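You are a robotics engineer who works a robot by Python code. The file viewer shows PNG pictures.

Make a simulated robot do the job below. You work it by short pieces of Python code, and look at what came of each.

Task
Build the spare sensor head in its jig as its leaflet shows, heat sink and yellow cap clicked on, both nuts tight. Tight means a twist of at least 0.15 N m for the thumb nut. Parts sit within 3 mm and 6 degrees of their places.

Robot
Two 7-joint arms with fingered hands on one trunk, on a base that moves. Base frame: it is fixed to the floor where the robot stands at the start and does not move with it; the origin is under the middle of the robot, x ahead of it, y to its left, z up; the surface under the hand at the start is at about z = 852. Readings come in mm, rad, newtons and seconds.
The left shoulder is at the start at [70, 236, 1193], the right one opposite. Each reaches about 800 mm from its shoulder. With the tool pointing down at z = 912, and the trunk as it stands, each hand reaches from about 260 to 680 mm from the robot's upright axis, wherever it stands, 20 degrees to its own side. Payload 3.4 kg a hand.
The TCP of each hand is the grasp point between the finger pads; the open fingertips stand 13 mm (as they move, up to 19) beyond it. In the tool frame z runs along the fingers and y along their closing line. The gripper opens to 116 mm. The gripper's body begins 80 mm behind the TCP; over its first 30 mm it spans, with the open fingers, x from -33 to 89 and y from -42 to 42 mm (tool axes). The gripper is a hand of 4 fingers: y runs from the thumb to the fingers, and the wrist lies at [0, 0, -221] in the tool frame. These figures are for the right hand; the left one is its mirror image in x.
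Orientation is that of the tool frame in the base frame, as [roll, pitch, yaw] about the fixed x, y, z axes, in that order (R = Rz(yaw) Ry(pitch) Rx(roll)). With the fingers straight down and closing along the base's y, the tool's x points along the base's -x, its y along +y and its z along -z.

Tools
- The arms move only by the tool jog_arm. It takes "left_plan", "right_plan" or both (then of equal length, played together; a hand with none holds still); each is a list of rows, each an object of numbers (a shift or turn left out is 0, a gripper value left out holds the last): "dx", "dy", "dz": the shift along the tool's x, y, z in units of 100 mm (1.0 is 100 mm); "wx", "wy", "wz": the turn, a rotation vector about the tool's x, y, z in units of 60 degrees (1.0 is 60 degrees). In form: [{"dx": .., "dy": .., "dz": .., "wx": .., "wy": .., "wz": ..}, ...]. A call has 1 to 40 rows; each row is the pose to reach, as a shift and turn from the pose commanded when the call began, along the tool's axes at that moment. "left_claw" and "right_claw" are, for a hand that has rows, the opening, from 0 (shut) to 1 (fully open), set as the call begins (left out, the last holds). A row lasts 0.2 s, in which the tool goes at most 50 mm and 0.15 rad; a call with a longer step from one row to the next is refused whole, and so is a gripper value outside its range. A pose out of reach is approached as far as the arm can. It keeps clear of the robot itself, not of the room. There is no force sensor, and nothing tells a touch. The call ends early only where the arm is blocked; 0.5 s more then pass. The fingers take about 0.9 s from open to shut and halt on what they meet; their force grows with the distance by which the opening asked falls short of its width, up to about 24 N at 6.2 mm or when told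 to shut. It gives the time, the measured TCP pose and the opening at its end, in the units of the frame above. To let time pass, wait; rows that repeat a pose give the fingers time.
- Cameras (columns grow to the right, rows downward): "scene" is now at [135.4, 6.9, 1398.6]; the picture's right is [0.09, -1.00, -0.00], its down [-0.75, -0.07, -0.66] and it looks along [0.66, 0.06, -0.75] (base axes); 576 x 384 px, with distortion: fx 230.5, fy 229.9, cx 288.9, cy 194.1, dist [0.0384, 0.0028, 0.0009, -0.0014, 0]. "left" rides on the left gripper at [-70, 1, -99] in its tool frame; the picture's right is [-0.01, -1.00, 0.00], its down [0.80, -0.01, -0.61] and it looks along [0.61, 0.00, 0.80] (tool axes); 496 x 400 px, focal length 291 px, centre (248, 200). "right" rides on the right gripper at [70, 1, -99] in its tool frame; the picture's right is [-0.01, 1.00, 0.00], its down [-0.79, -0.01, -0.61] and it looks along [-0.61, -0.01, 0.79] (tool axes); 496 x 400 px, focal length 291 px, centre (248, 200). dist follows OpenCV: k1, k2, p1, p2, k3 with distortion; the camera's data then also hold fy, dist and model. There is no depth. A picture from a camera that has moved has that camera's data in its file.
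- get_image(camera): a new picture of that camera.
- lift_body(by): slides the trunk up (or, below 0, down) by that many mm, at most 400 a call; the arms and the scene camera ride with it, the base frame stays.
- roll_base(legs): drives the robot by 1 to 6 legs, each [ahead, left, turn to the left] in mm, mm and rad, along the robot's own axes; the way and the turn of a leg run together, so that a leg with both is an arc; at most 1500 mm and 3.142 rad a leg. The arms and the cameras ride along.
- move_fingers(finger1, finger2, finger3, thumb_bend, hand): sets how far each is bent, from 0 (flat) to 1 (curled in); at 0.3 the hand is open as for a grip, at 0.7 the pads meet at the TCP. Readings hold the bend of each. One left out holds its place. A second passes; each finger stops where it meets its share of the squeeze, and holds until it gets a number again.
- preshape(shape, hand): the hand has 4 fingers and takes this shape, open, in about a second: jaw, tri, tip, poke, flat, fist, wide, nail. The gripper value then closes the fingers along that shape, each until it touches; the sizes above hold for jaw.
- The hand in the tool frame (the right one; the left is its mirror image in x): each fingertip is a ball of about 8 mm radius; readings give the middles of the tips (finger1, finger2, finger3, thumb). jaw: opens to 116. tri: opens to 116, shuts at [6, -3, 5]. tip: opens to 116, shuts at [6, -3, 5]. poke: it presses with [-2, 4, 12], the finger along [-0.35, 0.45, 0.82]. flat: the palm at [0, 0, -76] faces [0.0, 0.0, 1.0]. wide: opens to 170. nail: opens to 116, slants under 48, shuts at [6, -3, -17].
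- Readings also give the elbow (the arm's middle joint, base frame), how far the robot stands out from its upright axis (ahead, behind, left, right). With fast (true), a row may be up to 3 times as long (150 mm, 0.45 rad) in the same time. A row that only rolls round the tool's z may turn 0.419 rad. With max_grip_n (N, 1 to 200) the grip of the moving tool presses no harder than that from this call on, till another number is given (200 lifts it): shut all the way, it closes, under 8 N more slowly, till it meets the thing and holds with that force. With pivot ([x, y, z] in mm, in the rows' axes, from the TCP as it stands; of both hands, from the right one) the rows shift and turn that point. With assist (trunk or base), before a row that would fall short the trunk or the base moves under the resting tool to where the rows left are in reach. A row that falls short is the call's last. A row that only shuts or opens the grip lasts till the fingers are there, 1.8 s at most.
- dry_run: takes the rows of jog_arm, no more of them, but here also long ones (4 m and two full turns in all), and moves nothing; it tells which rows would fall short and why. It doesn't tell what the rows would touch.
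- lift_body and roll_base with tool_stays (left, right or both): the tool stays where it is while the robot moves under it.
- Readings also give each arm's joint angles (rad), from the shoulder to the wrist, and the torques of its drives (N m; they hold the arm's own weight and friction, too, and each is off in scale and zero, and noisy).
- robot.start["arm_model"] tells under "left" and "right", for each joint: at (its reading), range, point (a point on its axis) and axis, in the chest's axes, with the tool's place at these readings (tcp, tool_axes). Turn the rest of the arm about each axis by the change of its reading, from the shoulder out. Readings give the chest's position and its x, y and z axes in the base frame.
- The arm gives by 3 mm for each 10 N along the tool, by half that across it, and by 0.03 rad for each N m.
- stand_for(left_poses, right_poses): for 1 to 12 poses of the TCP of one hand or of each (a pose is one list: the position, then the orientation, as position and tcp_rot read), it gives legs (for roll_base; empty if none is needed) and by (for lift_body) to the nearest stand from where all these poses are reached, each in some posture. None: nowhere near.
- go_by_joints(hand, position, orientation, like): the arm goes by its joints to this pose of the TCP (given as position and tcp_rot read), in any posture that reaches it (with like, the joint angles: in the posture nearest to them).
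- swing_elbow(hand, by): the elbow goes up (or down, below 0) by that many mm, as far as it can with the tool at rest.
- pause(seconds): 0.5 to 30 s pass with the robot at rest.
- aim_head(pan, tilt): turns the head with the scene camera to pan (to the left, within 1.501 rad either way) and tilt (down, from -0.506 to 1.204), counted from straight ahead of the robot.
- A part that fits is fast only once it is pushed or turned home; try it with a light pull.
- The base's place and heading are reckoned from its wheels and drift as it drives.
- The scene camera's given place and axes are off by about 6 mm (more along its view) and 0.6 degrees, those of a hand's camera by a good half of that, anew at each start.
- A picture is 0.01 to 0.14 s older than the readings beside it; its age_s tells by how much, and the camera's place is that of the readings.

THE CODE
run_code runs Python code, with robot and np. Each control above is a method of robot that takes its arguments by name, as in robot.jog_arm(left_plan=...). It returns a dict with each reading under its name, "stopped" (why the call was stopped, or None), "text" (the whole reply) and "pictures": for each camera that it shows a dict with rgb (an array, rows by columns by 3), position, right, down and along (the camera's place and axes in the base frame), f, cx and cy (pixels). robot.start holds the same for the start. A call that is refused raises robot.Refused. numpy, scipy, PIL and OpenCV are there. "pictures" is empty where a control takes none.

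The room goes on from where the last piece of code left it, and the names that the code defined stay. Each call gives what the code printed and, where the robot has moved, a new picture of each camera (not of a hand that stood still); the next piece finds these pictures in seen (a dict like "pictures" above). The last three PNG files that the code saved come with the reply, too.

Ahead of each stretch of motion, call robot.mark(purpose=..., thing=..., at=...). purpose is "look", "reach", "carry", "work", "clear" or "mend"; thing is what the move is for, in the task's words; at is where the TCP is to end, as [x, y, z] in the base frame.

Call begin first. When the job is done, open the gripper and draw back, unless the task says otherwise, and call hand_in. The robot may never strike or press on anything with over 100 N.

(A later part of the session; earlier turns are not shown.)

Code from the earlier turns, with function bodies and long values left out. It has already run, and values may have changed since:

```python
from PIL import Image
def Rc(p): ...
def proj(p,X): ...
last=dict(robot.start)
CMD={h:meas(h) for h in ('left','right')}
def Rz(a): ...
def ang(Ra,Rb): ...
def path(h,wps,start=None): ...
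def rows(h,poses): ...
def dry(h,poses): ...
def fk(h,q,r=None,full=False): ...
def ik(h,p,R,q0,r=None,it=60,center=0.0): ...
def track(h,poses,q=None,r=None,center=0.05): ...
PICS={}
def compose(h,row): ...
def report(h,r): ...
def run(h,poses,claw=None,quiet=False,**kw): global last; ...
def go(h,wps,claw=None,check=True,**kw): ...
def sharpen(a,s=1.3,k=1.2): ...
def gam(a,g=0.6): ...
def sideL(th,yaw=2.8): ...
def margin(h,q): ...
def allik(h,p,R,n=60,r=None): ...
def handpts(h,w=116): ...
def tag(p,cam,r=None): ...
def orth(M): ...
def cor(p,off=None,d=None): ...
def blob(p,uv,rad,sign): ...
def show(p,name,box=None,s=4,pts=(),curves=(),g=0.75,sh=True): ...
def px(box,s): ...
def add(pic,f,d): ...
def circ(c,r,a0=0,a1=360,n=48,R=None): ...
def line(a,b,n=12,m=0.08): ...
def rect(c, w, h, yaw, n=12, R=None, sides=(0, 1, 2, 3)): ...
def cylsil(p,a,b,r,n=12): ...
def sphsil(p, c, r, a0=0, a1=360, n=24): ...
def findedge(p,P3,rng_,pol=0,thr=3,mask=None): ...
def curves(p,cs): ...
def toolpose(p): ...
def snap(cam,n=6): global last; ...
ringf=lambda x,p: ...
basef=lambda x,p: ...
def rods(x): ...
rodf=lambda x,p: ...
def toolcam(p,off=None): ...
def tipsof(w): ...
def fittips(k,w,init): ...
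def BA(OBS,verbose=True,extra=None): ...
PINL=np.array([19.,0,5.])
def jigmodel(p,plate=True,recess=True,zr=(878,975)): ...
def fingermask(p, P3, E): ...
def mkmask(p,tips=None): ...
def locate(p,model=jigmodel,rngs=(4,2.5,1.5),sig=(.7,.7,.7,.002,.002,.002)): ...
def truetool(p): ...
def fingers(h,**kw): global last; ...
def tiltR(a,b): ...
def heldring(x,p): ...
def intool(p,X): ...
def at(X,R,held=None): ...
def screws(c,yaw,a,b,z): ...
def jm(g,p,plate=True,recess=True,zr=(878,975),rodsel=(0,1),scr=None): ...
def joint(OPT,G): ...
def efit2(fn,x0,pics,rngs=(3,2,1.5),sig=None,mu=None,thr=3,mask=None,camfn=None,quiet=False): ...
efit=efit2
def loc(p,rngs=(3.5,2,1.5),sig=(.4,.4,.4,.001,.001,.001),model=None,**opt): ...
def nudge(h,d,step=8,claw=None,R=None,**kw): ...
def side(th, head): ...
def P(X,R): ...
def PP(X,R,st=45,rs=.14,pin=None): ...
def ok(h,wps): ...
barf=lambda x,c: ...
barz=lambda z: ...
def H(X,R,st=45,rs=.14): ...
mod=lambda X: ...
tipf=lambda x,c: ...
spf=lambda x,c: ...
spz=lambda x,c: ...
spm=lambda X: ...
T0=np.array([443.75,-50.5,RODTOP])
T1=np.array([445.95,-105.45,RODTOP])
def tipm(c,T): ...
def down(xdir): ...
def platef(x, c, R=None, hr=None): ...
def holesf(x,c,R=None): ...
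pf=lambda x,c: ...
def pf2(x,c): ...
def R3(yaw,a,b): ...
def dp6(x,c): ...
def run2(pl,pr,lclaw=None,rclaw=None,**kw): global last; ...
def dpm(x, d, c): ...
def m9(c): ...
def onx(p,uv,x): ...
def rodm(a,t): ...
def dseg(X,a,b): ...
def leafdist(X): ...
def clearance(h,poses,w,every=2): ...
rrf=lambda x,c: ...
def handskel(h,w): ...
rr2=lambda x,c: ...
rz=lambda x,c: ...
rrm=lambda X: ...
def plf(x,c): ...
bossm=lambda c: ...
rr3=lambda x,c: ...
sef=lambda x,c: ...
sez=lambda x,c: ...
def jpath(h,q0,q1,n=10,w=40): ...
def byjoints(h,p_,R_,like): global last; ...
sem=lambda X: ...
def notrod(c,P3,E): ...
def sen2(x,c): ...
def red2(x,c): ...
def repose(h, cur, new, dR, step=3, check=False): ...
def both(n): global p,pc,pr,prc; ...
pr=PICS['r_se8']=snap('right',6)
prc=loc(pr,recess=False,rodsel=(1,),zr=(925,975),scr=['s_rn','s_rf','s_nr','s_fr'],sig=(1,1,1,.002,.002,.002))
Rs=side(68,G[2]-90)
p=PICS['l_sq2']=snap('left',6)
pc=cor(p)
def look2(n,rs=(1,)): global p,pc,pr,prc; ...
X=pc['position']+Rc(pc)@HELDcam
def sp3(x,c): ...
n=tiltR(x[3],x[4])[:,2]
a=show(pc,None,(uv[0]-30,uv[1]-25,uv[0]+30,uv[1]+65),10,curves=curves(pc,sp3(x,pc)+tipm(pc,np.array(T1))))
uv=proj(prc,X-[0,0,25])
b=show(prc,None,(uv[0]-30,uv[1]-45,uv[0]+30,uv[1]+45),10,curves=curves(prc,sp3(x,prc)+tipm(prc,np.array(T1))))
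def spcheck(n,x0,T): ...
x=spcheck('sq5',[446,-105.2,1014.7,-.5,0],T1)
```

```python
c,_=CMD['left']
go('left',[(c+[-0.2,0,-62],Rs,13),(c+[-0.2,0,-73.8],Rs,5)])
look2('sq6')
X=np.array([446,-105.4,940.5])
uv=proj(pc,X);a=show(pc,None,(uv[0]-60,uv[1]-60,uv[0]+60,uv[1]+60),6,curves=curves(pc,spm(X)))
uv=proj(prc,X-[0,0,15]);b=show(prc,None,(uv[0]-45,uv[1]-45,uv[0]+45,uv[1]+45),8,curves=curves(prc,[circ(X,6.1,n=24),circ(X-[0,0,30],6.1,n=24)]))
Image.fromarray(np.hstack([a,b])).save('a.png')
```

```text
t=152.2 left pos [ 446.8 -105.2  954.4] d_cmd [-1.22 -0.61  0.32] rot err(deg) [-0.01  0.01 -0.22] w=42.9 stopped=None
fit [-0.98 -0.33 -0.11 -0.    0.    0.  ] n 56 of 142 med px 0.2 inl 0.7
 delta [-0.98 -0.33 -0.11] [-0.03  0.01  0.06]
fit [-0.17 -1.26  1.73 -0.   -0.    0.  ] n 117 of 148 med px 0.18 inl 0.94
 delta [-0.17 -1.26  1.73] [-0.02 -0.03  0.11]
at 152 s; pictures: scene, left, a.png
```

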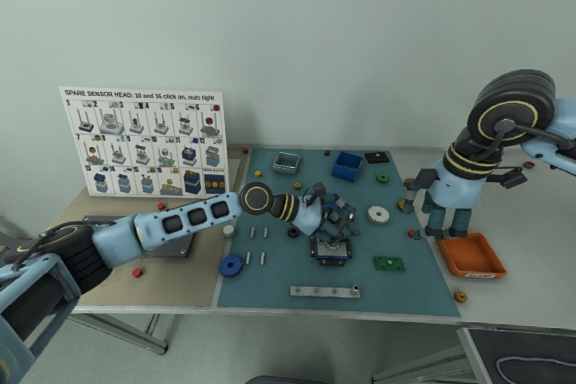

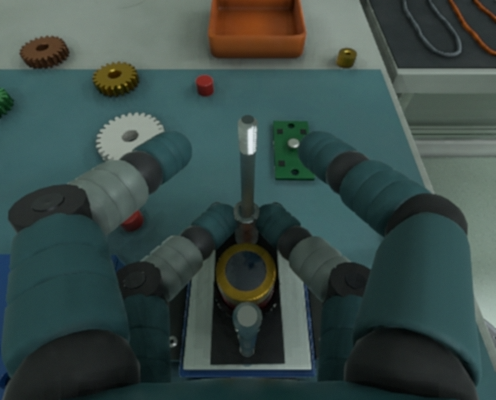

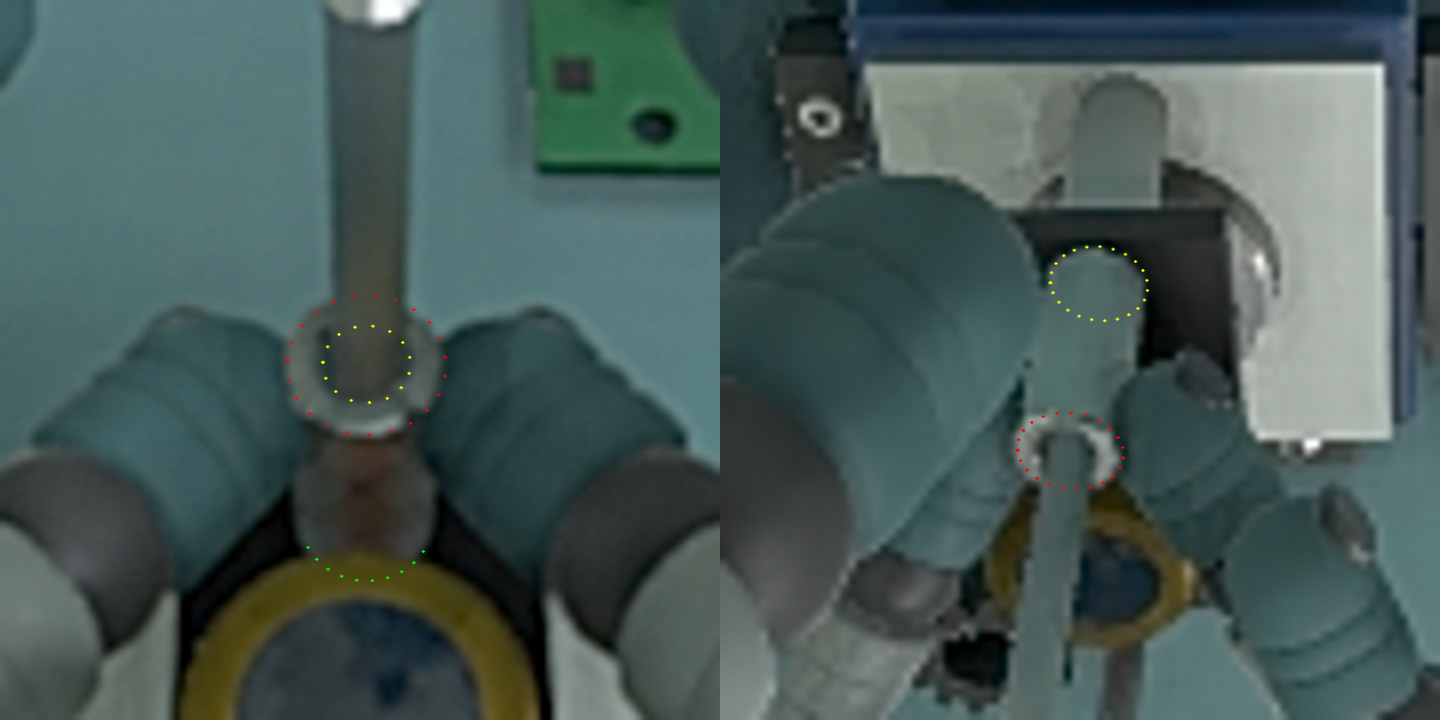

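```python
robot.mark(purpose="clear",thing="spacer",at=[float(v) for v in PP([446,-100,1012],Rs)[0]])
c,_=CMD['left']
ps=[(c,Rs)]*2+path('left',[(c+[0,1,15],Rs,15),PP([446,-100,1014],Rs,40)])
run('left',ps,0.36)
robot.mark(purpose="reach",thing="spacer",at=[float(v) for v in PP([331.3,-122,894],Rs)[0]])
go('left',[PP([375,-108,1010],Rs,40),PP([338,-118,940],Rs,45),PP([331.8,-122,894],Rs,25)])
p=PICS['l_sq7']=snap('left',6);pc=cor(p)
x=efit(spz,[332,-122.7,6.15,3.0],[p],(4,2,1.5),sig=[3,3,.1,.4])
t,Rt=truetool(p);print('true pinch',t+Rt@PINL,last['left_fingertips'])
show(pc,'a.png',(150,120,350,320),4,curves=curves(pc,spz(x,pc)))
```

```text
t=154.0 left pos [ 445.2 -101.1 1035. ] d_cmd [-0.9   1.38  1.51] rot err(deg) [ 0.1   0.02 -0.11] w=41.1 stopped=None
t=155.8 left pos [ 330.7 -122.6  913.3] d_cmd [-1.2   1.88 -0.19] rot err(deg) [-0.12 -0.06 -0.11] w=41.1 stopped=None
fit [ 331.26 -122.46    6.1     3.02] n 43 of 48 med px 0.09 inl 0.84
true pinch [ 330.16 -119.27  893.59] [[-19.0, 29.9, 5.5], [18.4, 28.0, 5.4], [18.9, -29.3, 4.2], [-17.8, -28.8, 4.3]]
at 156 s; pictures: scene, left, a.png
```

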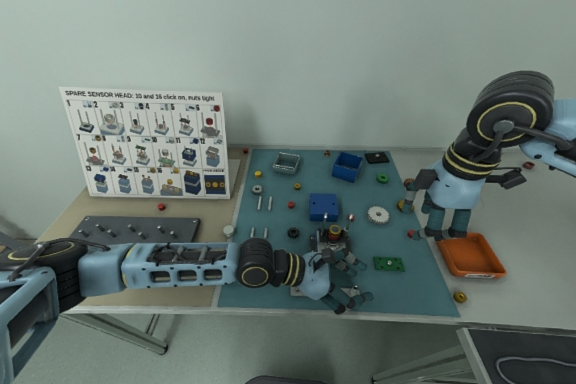

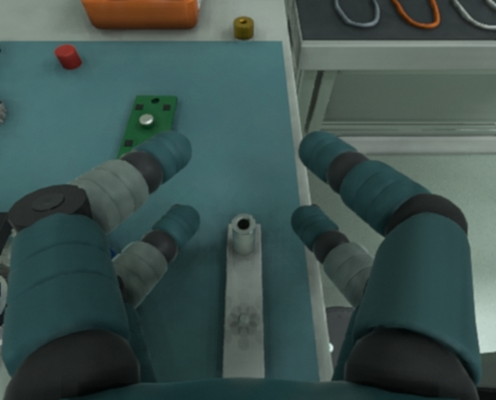

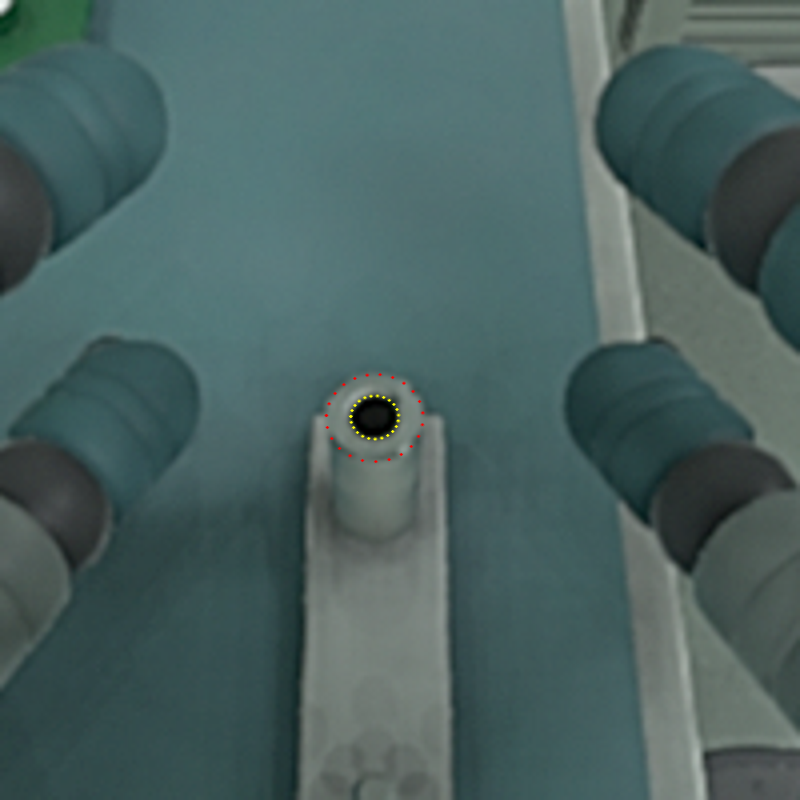

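```python
nudge('left',[0.9,-2.2,-14.2],step=8)
fingers('left',finger2=.7,finger3=.7)
p=PICS['l_sq8']=snap('left',6);pc=cor(p)
x=efit(spz,[331.5,-122.8,6.15,3.0],[p],(4,2,1.5),sig=[3,3,.1,.4])
t,Rt=truetool(p);print('true pinch',t+Rt@PINL)
HELD=intool(p,[x[0],x[1],885.7]);HELDcam=Rc(pc).T@(np.array([x[0],x[1],885.7])-pc['position']);print(HELD,HELDcam)
show(pc,'a.png',(170,120,330,280),5,curves=curves(pc,spz(x,pc)))
```

```text
t=156.6 left pos [ 332.1 -123.6  899.7] d_cmd [-0.7   3.08  0.41] rot err(deg) [-0.01 -0.08  0.11] w=41.1 stopped=None
t=157.9 left pos [ 332.3 -123.9  899.2] d_cmd [-0.5   2.78 -0.09] rot err(deg) [-0.01 -0.1   0.05] w=43.2 stopped=None
[0.56, 0.67, 0.67, 0.56] [[-19.0, 29.9, 5.5], [19.0, 11.8, 6.9], [18.8, -11.7, 5.8], [-17.8, -28.8, 4.3]]
fit [ 332.93 -124.09    6.21    3.01] n 46 of 48 med px 0.14 inl 0.91
true pinch [ 333.14 -122.04  880.18]
[13.11 -0.27  4.82] [ -1.15   6.17 134.67]
at 158 s; pictures: scene, left, a.png
```

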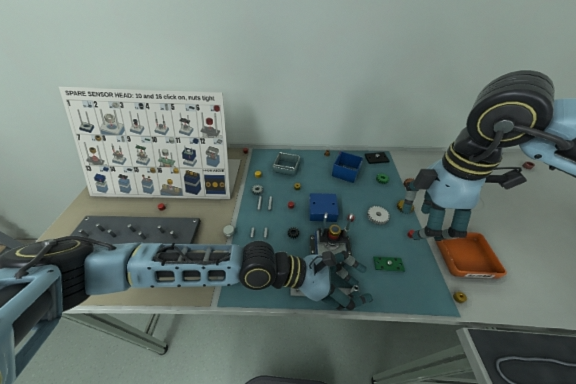

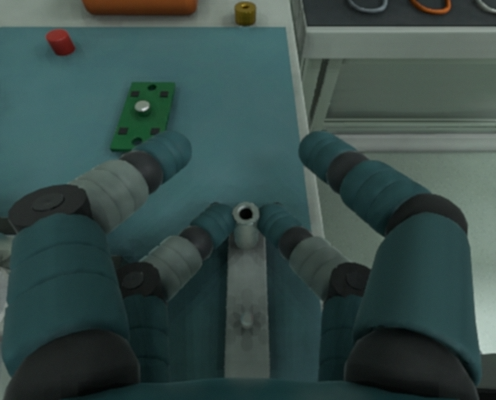

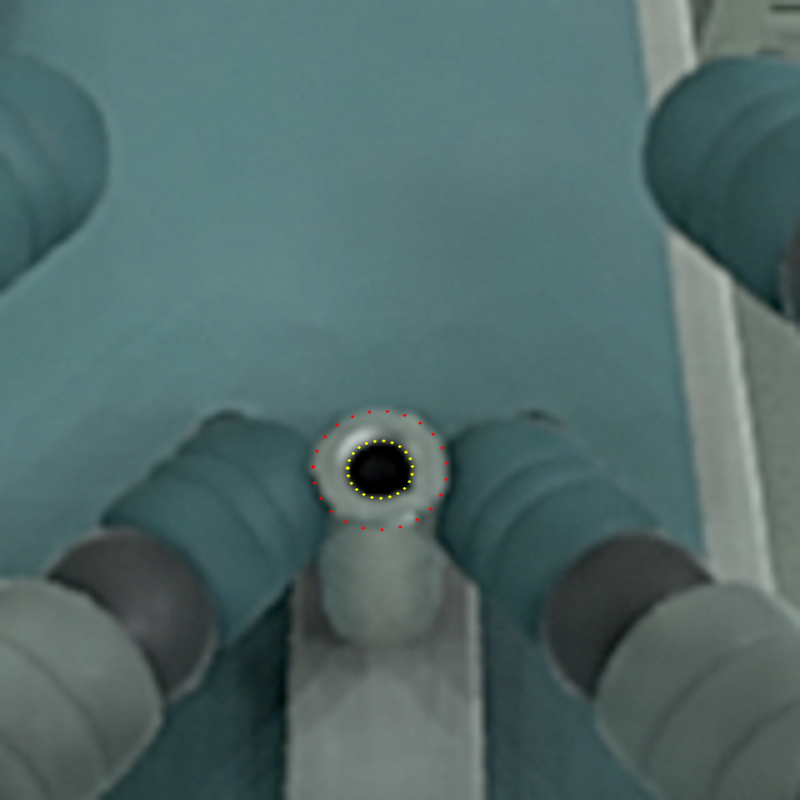

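```python
tgt=np.array(T0)+[0,0,36]
robot.mark(purpose="carry",thing="spacer",at=[float(v) for v in at([T0[0],T0[1],940],Rs)])
c,_=CMD['left']
go('left',[(c+[0,0,28],Rs,12),H([365,-90,1030],Rs,45),H([420,-60,1040],Rs,35),H(tgt+[1.7,1.0,0],Rs,18)])
look2('sq9')
X=pc['position']+Rc(pc)@HELDcam;print('spacer top',X,'err',X-tgt)
x=spcheck('sq9',[*(X+[0,-.6,0]),-.5,0],T0)
```

```text
t=160.5 left pos [ 445.6  -49.  1048.3] d_cmd [-0.14  0.93  1.03] rot err(deg) [-0.01 -0.03 -0.11] w=43.0 stopped=None
fit [-1.24  0.66 -0.64  0.    0.   -0.  ] n 83 of 142 med px 0.12 inl 0.99
 delta [-1.24  0.66 -0.64] [ 0.02  0.05 -0.04]
fit [ 0.07 -1.5   1.62  0.   -0.    0.  ] n 122 of 148 med px 0.16 inl 0.93
 delta [ 0.07 -1.5   1.62] [ 0.   -0.01  0.12]
spacer top [ 445.02  -49.52 1033.31] err [1.27 0.98 0.01]
fit [-1.24  0.67 -0.6   0.    0.   -0.  ] n 83 of 142 med px 0.12 inl 0.99
 delta [-1.24  0.67 -0.6 ] [ 0.02  0.05 -0.04]
fit [ 0.08 -1.51  1.64  0.   -0.    0.  ] n 122 of 148 med px 0.16 inl 0.93
 delta [ 0.08 -1.51  1.64] [ 0.   -0.01  0.12]
fit [ 445.12  -50.63 1033.14    0.94    0.39] n 90 of 109 med px 0.4 inl 0.67
foot [ 444.92  -50.14 1003.15] err [1.17 0.36 5.85]
at 161 s; pictures: scene, left, a.png
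```

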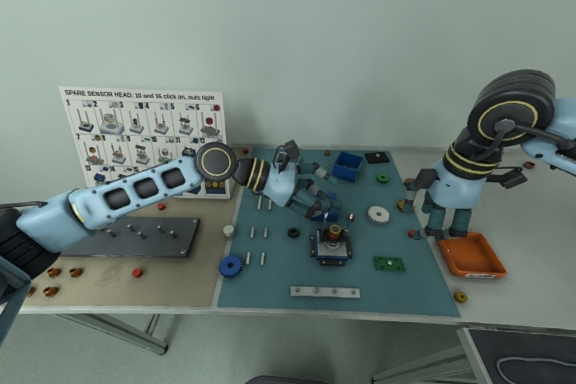

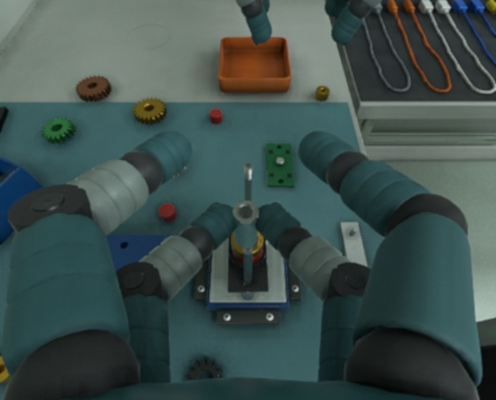

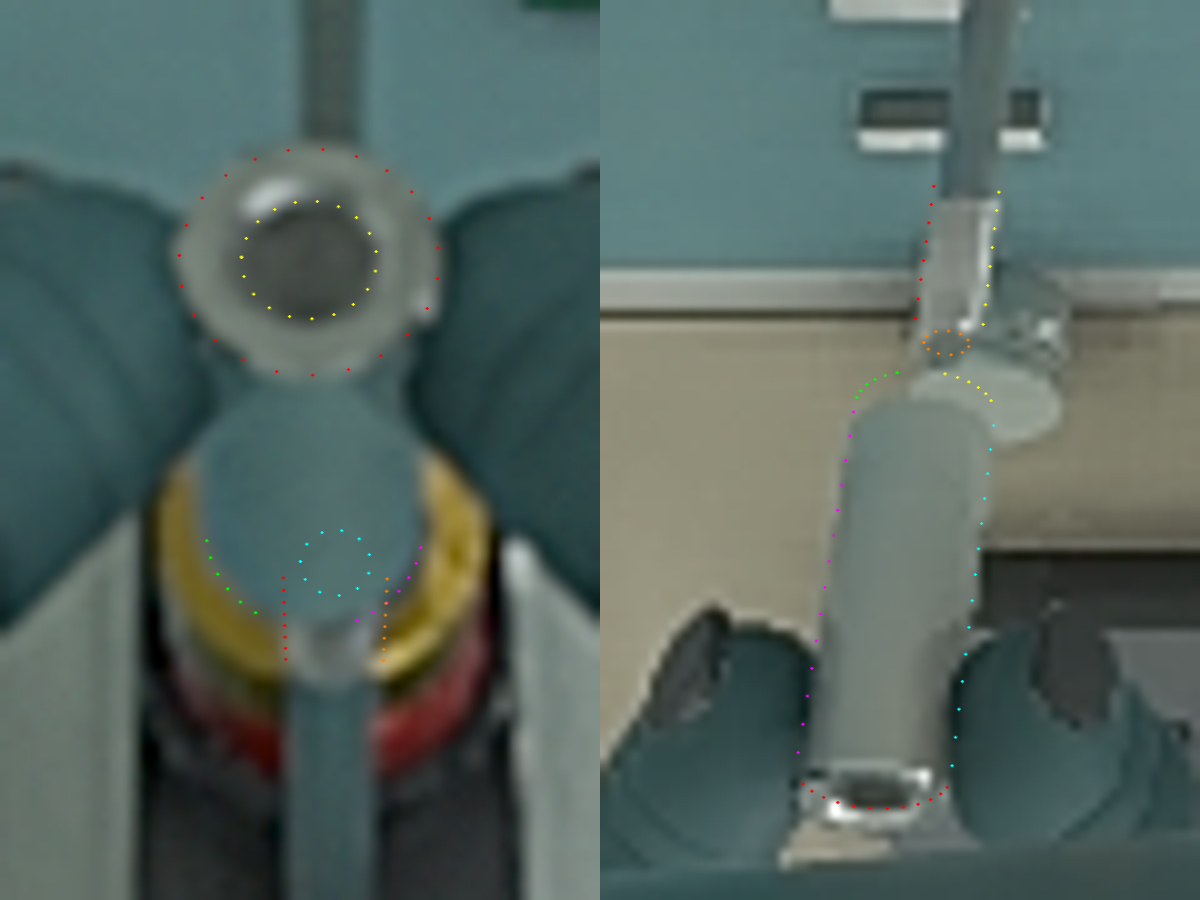

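```python
def spfit(x0,T,sig=[3,3,3,4,4]):
    x=efit(sp3,x0,[p,pr],(2,1.5,1.2),sig=sig,thr=2)
    nn=tiltR(x[3],x[4])[:,2];print('foot',x[:3]-30*nn,'err',x[:3]-30*nn-np.array(T))
    X=x[:3]
    uv=proj(pc,X);a=show(pc,None,(uv[0]-30,uv[1]-25,uv[0]+30,uv[1]+65),10,curves=curves(pc,sp3(x,pc)+tipm(pc,np.array(T))))
    uv=proj(prc,X-[0,0,25]);b=show(prc,None,(uv[0]-30,uv[1]-45,uv[0]+30,uv[1]+45),10,curves=curves(prc,sp3(x,prc)+tipm(prc,np.array(T))))
    Image.fromarray(np.hstack([a,b])).save('a.png');return x
x=spfit([445.1,-49.8,1034.8,1,0.3],T0)
```

```text
fit [ 445.1   -49.53 1034.98    0.03    0.18] n 85 of 109 med px 0.17 inl 0.86
foot [ 445.01  -49.52 1004.98] err [1.26 0.98 7.68]
at 161 s; pictures: a.png
```

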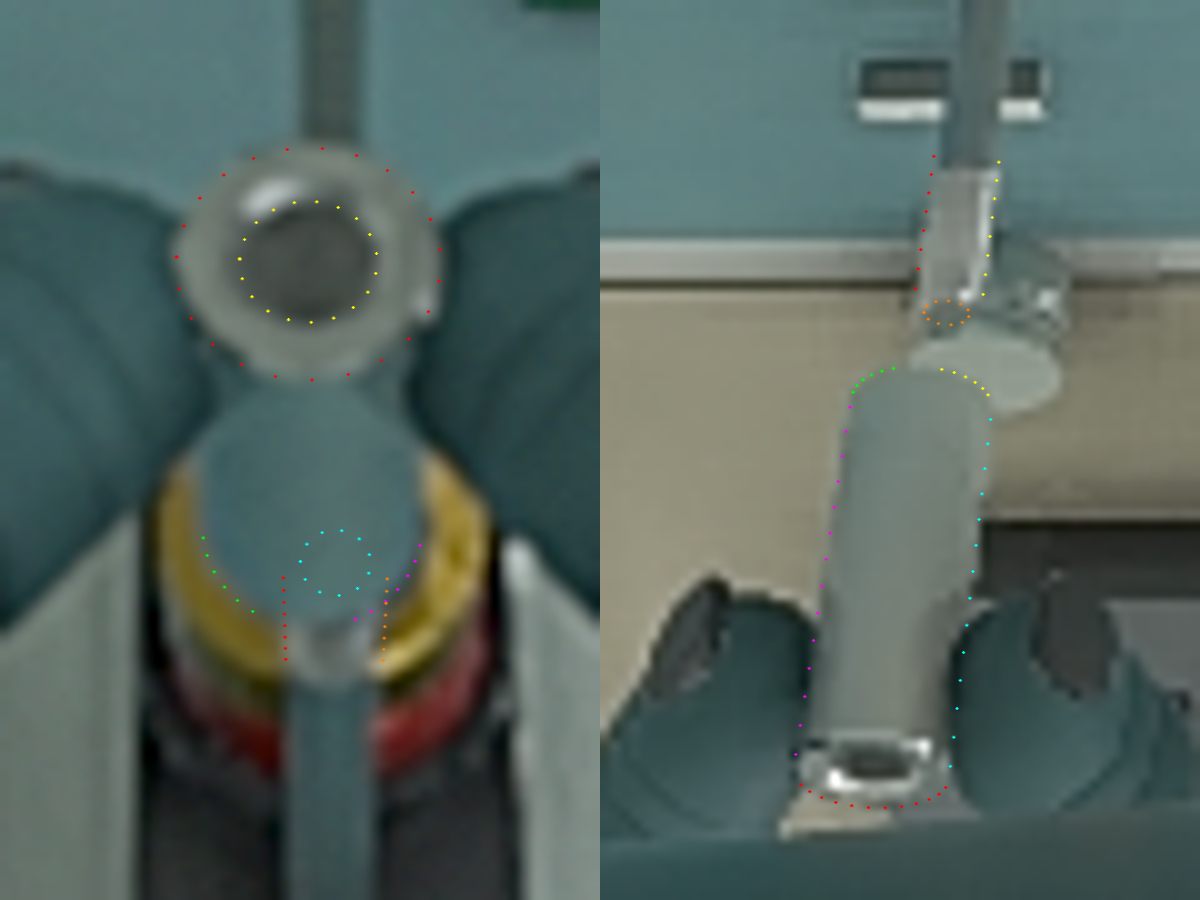

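```python
nudge('left',[-1.4,-1.1,-5.7],step=3)
look2('sq10');x=spfit([443.9,-50.5,1029.2,0,0],T0)
```

```text
t=161.3 left pos [ 443.5  -50.5 1042.1] d_cmd [-0.84  0.53  0.53] rot err(deg) [-0.07 -0.06 -0.11] w=43.0 stopped=None
fit [-0.34 -0.61 -0.2  -0.    0.   -0.  ] n 82 of 142 med px 0.13 inl 0.98
 delta [-0.34 -0.61 -0.2 ] [-0.04  0.01 -0.01]
fit [-0.18 -1.7   1.68  0.   -0.    0.  ] n 123 of 148 med px 0.17 inl 0.91
 delta [-0.18 -1.7   1.68] [ 0.02 -0.06  0.13]
fit [ 443.31  -50.91 1029.58    0.46   -0.04] n 88 of 109 med px 0.24 inl 0.84
foot [443.33 -50.67 999.58] err [-0.42 -0.17  2.28]
at 161 s; pictures: scene, left, a.png
```

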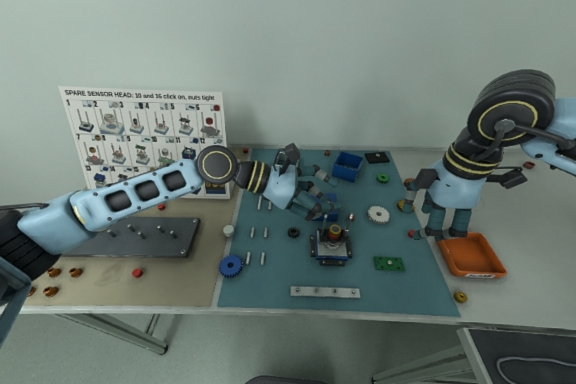

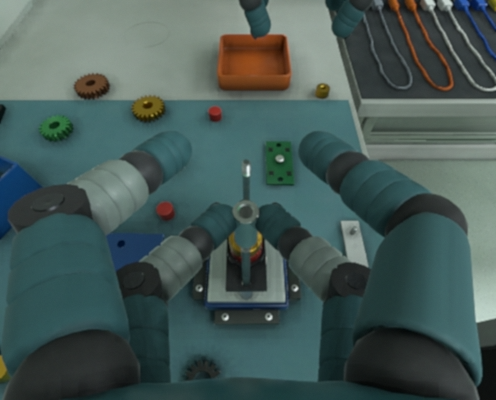

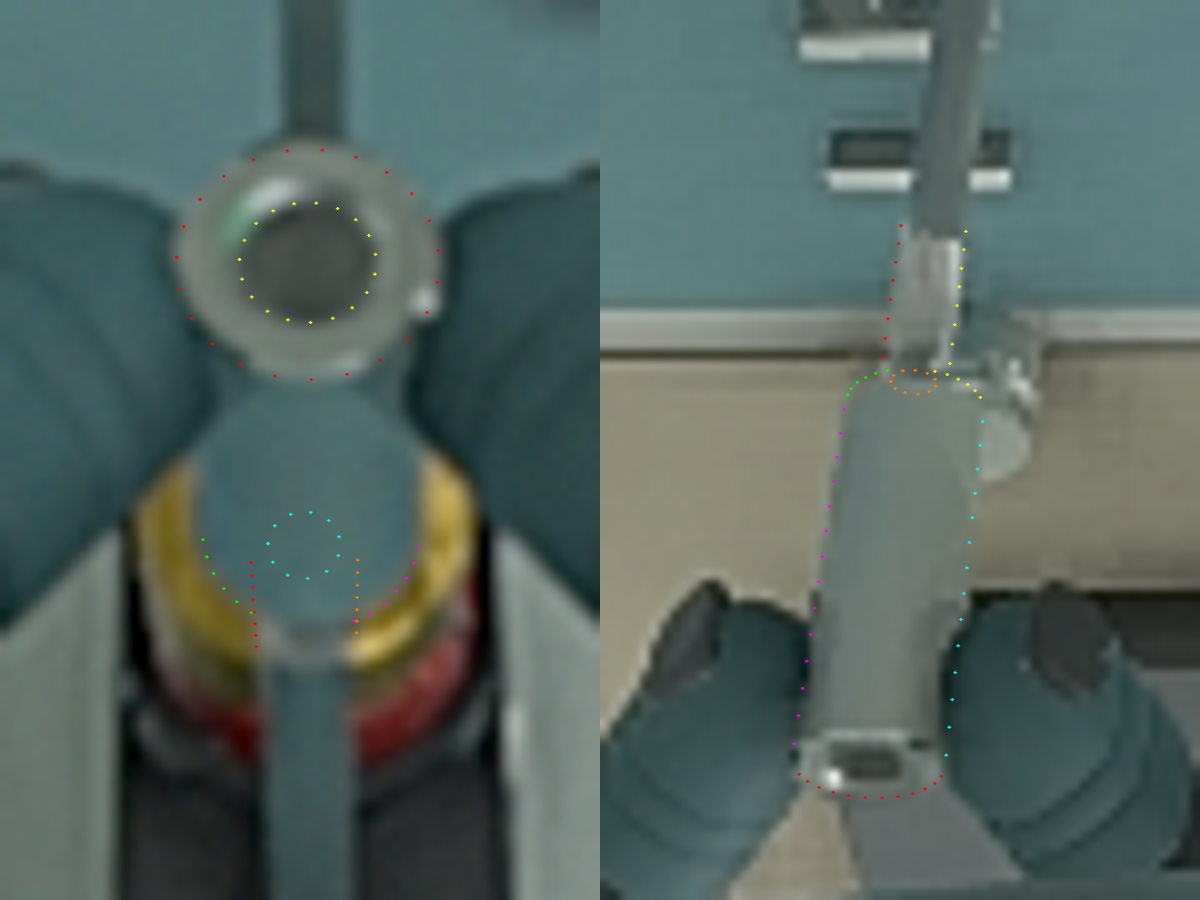

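```python
nudge('left',[0.2,0,-14.5],step=3)
look2('sq11');x=spfit([443.7,-50.7,1015.1,0,0],T0)
if abs(x[2]-1015.1)<1.5 and np.hypot(x[0]-T0[0],x[1]-T0[1])<1.2:
    c,_=CMD['left'];dz=x[2]-940.8
    go('left',[(c+[0,0,-dz+12],Rs,13),(c+[0,0,-dz],Rs,5)])
    look2('sq12')
    X=np.array([T0[0],T0[1],940.5])
    uv=proj(pc,X);a=show(pc,None,(uv[0]-60,uv[1]-60,uv[0]+60,uv[1]+60),6,curves=curves(pc,spm(X)))
    uv=proj(prc,X-[0,0,15]);b=show(prc,None,(uv[0]-45,uv[1]-45,uv[0]+45,uv[1]+45),8,curves=curves(prc,[circ(X,6.1,n=24),circ(X-[0,0,30],6.1,n=24)]))
    Image.fromarray(np.hstack([a,b])).save('b.png')
```

```text
t=162.7 left pos [ 444.2  -50.3 1026.5] d_cmd [-0.34  0.73 -0.57] rot err(deg) [-0.07 -0.06 -0.11] w=43.0 stopped=None
fit [-0.96 -0.67  0.1  -0.    0.   -0.  ] n 67 of 142 med px 0.2 inl 0.96
 delta [-0.96 -0.67  0.1 ] [-0.08  0.04 -0.03]
fit [-0.05 -1.41  1.51  0.   -0.    0.  ] n 120 of 148 med px 0.16 inl 0.93
 delta [-0.05 -1.41  1.51] [ 0.01 -0.02  0.14]
fit [ 443.68  -50.74 1014.7     0.15    0.23] n 92 of 109 med px 0.22 inl 0.87
foot [443.56 -50.66 984.7 ] err [ -0.19  -0.16 -12.6 ]
t=164.8 left pos [443.1 -49.9 954.4] d_cmd [-1.44  1.13  1.24] rot err(deg) [-0.06 -0.1  -0.01] w=43.0 stopped=None
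fit [-0.98 -0.06  0.17 -0.    0.   -0.  ] n 86 of 142 med px 0.18 inl 0.87
 delta [-0.98 -0.06  0.17] [-0.07  0.04 -0.07]
fit [-0.07 -1.5   1.63  0.   -0.    0.  ] n 122 of 148 med px 0.15 inl 0.92
 delta [-0.07 -1.5   1.63] [ 0.01 -0.02  0.11]
at 165 s; pictures: scene, left, a.png, b.png
```

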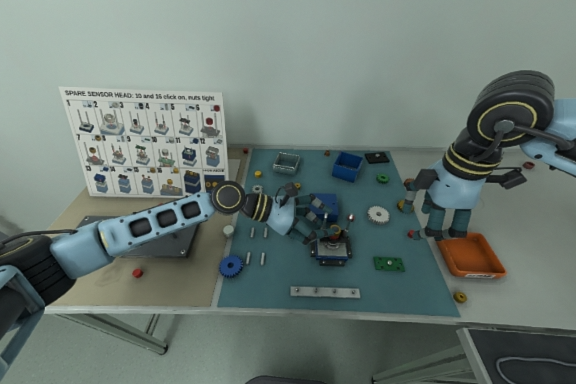

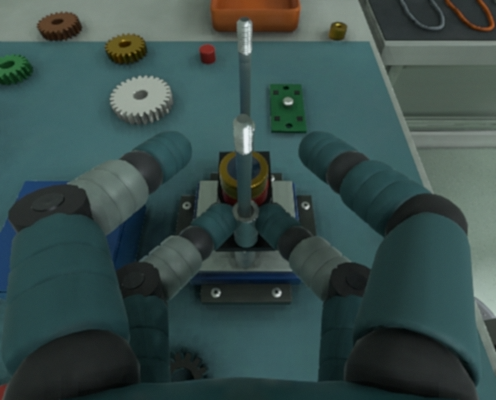

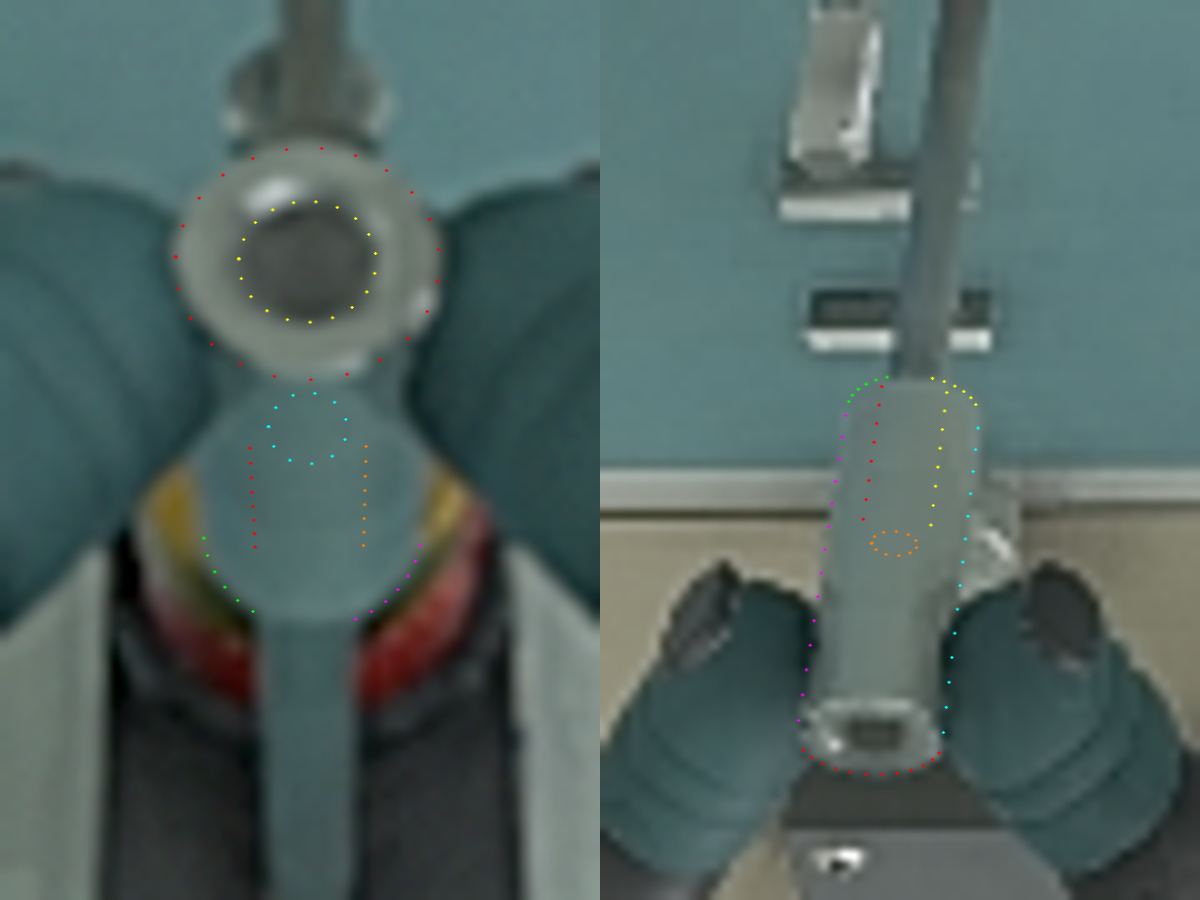

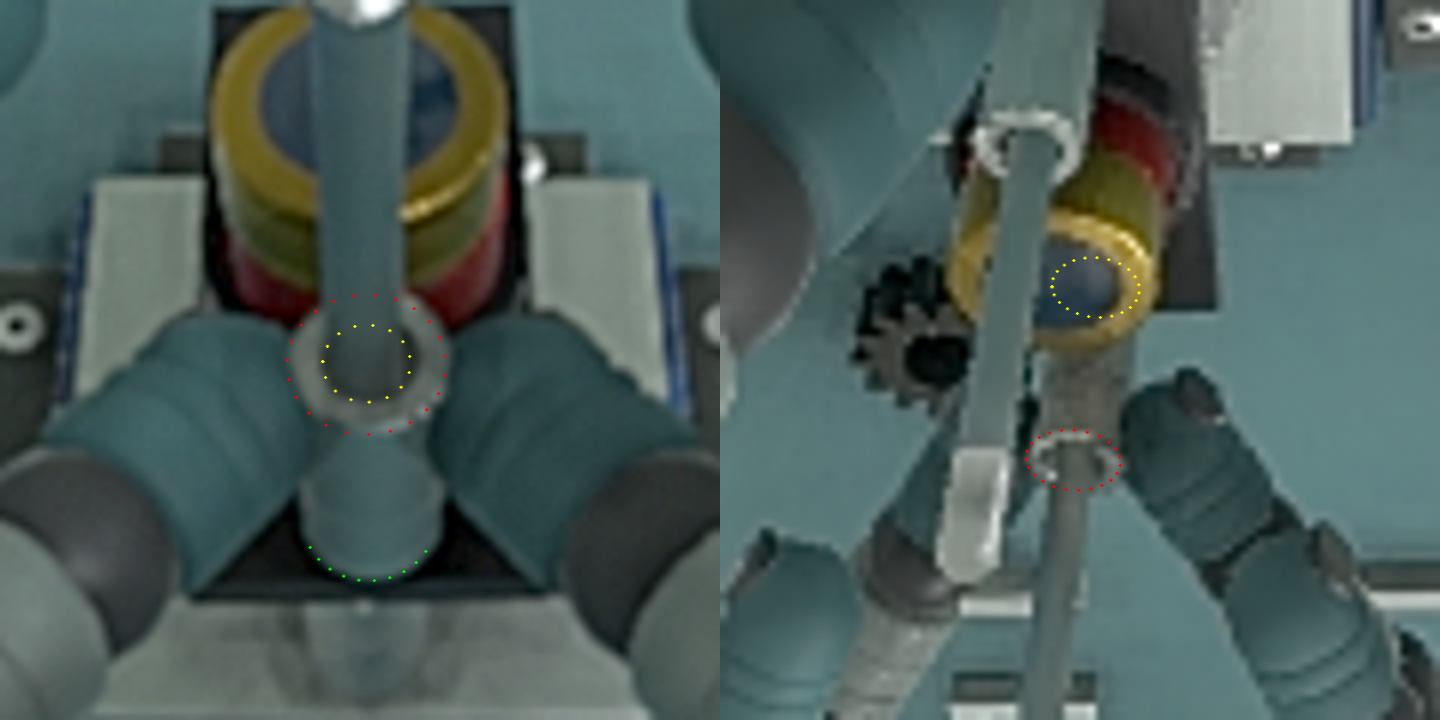

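```python
robot.mark(purpose="clear",thing="spacer",at=[float(v) for v in PP([438,45,1000],Rs)[0]])
c,_=CMD['left']
ps=[(c,Rs)]*2+path('left',[(c+[0,14,6],Rs,15),PP([438,45,1000],Rs,40)])
run('left',ps,0.36)
look2('pcb0')
uv=proj(prc,[409,-219,857]);a=show(prc,None,(uv[0]-35,uv[1]-50,uv[0]+35,uv[1]+50),10)
q=cor(PICS['l_sq8']);uv=proj(q,[409,-219,857]);b=show(q,None,(uv[0]-50,uv[1]-50,uv[0]+50,uv[1]+50),10)
Image.fromarray(np.hstack([a,b])).save('a.png')
```

```text
t=166.8 left pos [ 437.7   44.  1020.5] d_cmd [-0.4   1.48  1.01] rot err(deg) [-0.01 -0.08  0.06] w=41.0 stopped=None
fit [-0.14 -1.33 -0.51 -0.    0.   -0.  ] n 136 of 142 med px 0.17 inl 0.93
 delta [-0.14 -1.33 -0.51] [-0.05  0.01 -0.  ]
fit [-0.41 -1.65  1.89  0.   -0.    0.  ] n 120 of 148 med px 0.15 inl 0.89
 delta [-0.41 -1.65  1.89] [ 0.01 -0.02  0.09]
at 167 s; pictures: scene, left, a.png
```

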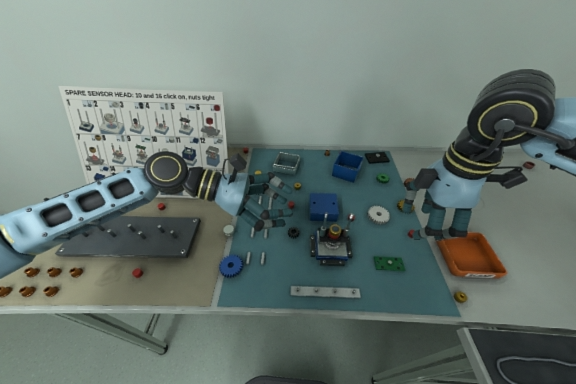

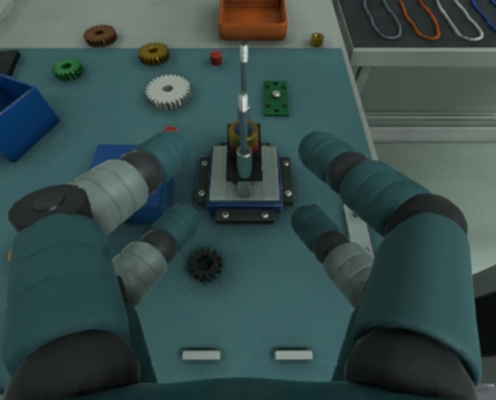

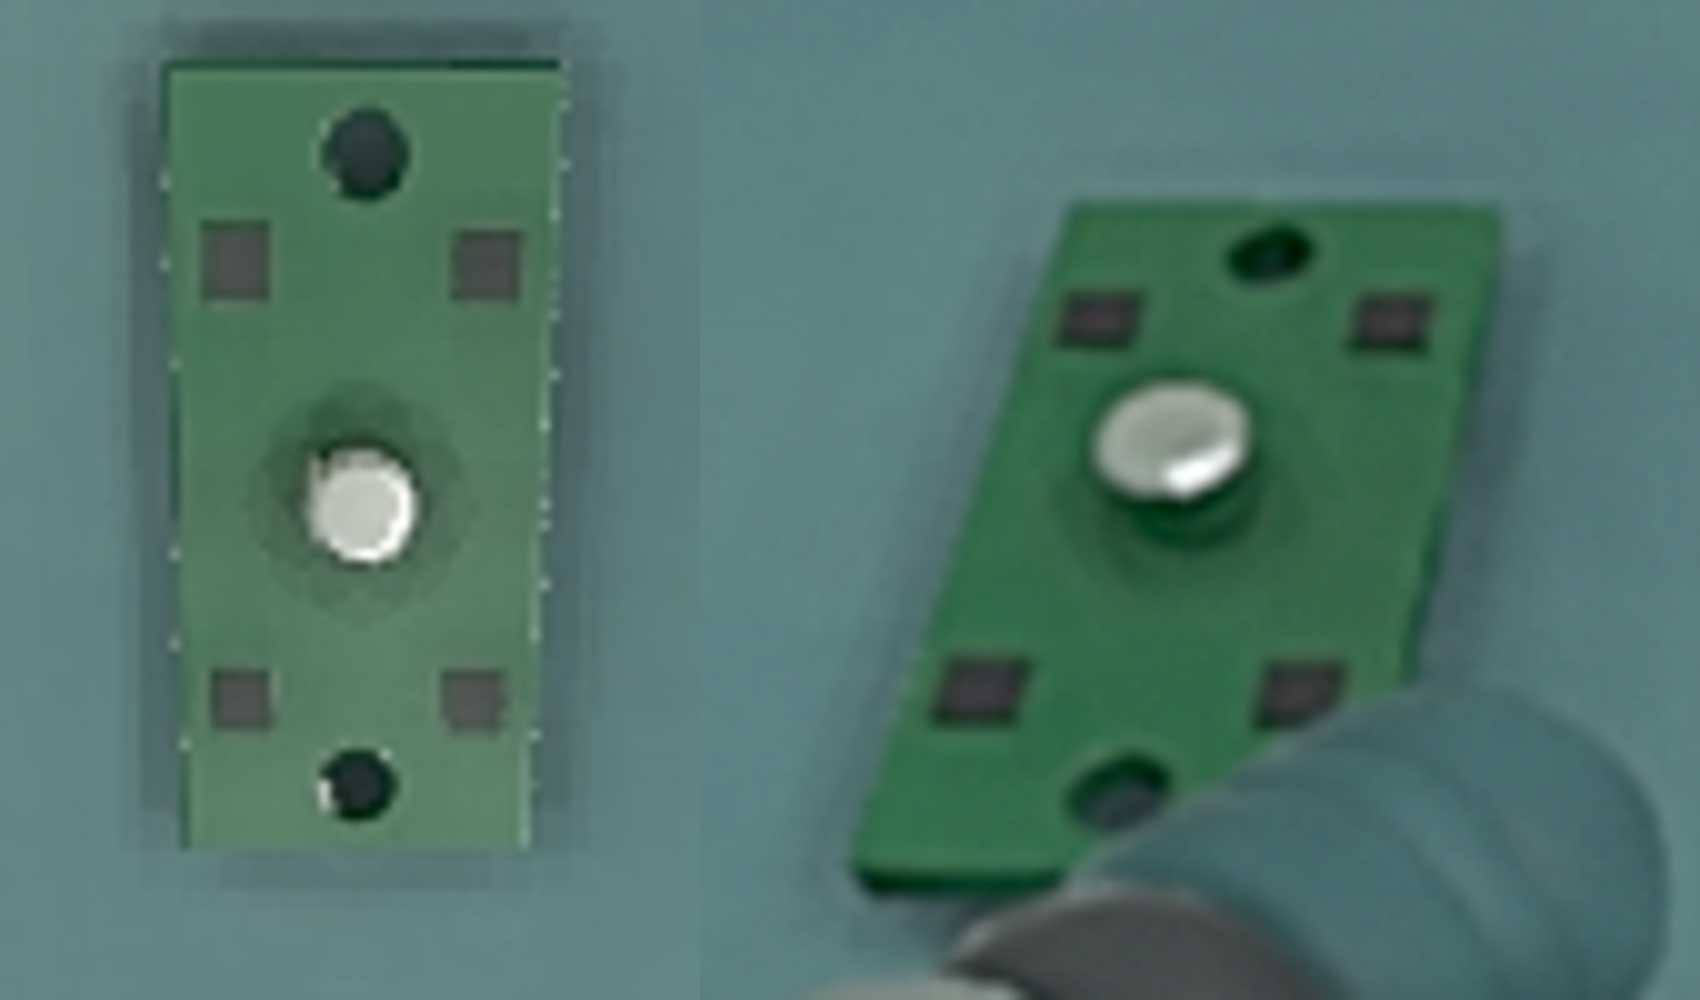

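```python
GR=(-1,1,-1)
def pcbm(x,c):  # cx,cy,z,yaw,len,wid,stud h,stud r,thick,hole r
    c0=np.array(x[:3]);R_=Rz(x[3]);rs=rect(c0,x[5],x[4],x[3],12)
    o=[(circ(c0+R_@[0,s*27.55,0],x[9],n=16),-1) for s in(1,-1)]
    o+=[(circ(c0+[0,0,x[6]],x[7],n=20),1)]
    o+=[(k,(-.3,.3,-1)) for k in (rs[0],rs[2])]
    near=1 if c['position'][1]>c0[1] else 3
    o+=[(rs[4-near],(-.3,.3,-1)),(rs[near],(0,1,0)),(rect(c0-[0,0,x[8]],x[5],x[4],x[3],12)[near],-1)]
    return o
ks=['r_pcb0','l_sq12','l_sq1','l_sp6','l_sq6']
xp=efit(pcbm,[409,-219.3,855.5,1.1,69,32,7,4.8,3,3.5],[PICS[k] for k in ks],(3,2,1.5),sig=[3,3,2,3,3,3,3,1,1,.5])
ims=[]
for k in ks[:4]:
    q=cor(PICS[k]);uv=proj(q,[409,-219,857]);ims.append(show(q,None,(uv[0]-30,uv[1]-45,uv[0]+30,uv[1]+45),8,curves=curves(q,pcbm(xp,q))))
Image.fromarray(np.hstack(ims)).save('a.png')
```

```text
fit [ 409.16 -219.87  855.17    1.71   68.3    34.45    6.38    5.12    3.62    3.2 ] n 547 of 560 med px 0.37 inl 0.71
at 167 s; pictures: a.png
```

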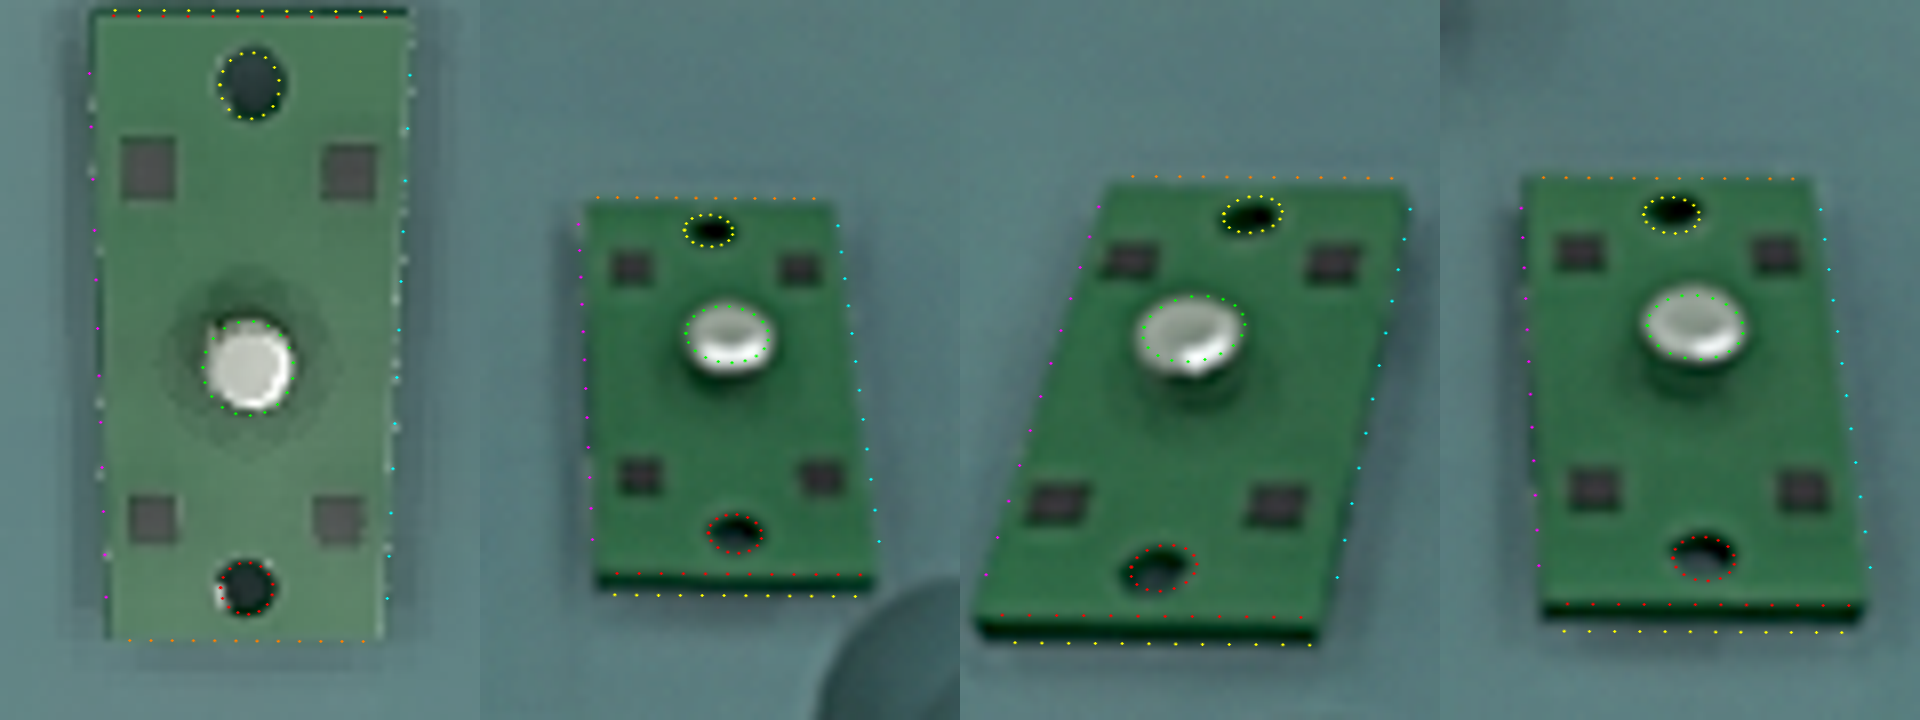

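```python
Rr=down(1.71-90)
robot.mark(purpose="reach",thing="green circuit board",at=[409,-214,865])
r=robot.preshape(shape='nail',hand='right');last=r;print(r['right_fingertips'],r['right_bend'],r['right_grip_width'])
go('right',[([408,-214,930],Rr,40),([408,-214,895],Rr,20)],claw=0.38)
print(last['right_fingertips'],last['right_bend'],last['right_grip_width']);print(last['text'])
```

```text
[[19.4, 65.2, 6.2], [-17.7, 65.1, 4.9], [-19.0, -64.7, 4.8], [19.0, -65.3, 5.0]] [0.31, 0.31, 0.31, 0.3] 116.0
t=169.3 right pos [ 407.4 -215.6  896.2] d_cmd [-0.6 -1.6  1.2] rot err(deg) [-0.12  0.15  0.05] w=42.1 stopped=None
[[19.1, 22.5, -15.5], [-18.5, 25.3, -14.4], [-19.1, -25.3, -13.1], [19.0, -24.7, -15.1]] [0.63, 0.61, 0.61, 0.48] 42.1
time_s: 169.3
left_position: [437.8, 43.9, 1020.7]
left_tcp_rot: [3.138, 1.188, 1.61]
left_grip_width: 41.0
left_shape: jaw
left_bend: [0.55, 0.55, 0.55, 0.56]
left_fingertips: [[-19.0, 29.9, 5.5], [18.7, 29.1, 4.6], [20.0, -29.3, 4.6], [-17.8, -28.8, 4.3]]
left_joint angles: [0.897, 1.031, -1.075, 1.969, 2.203, -0.785, 0.468]
left_joint torques: [8.29, 1.73, 7.11, 2.1, 0.57, 0.32, 0.03]
left_elbow: [202.9, 456.9, 1105.6]
right_position: [407.4, -215.6, 896.2]
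right_tcp_rot: [3.139, -0.002, -1.54]
right_grip_width: 42.1
right_shape: nail
right_bend: [0.63, 0.61, 0.61, 0.48]
right_fingertips: [[19.1, 22.5, -15.5], [-18.5, 25.3, -14.4], [-19.1, -25.3, -13.1], [19.0, -24.7, -15.1]]
right_joint angles: [1.353, 1.049, -1.578, 2.072, -1.763, 1.452, 1.005]
right_joint torques: [8.94, 1.56, 5.17, 0.51, 0.01, -0.07, 0.04]
right_elbow: [226.8, -460.2, 1159.9]
right joints allow a turn about the tool's z of: [1.92, -4.014]
trunk travel left (down, up): [-700.0, 240.0]
robot x, y, heading: [0.1, 1.8, -0.003]
stands out: [500.0, 263.0, 531.0, 522.0]
chest position: [1.6, -0.5, 1194.8]
chest axes: [[1.0, 0.0, -0.0024], [0.0, 1.0, 0.0], [0.0024, 0.0, 1.0]]
head pan, tilt: [0.087, 0.843]
at 169 s; pictures: scene, right
```

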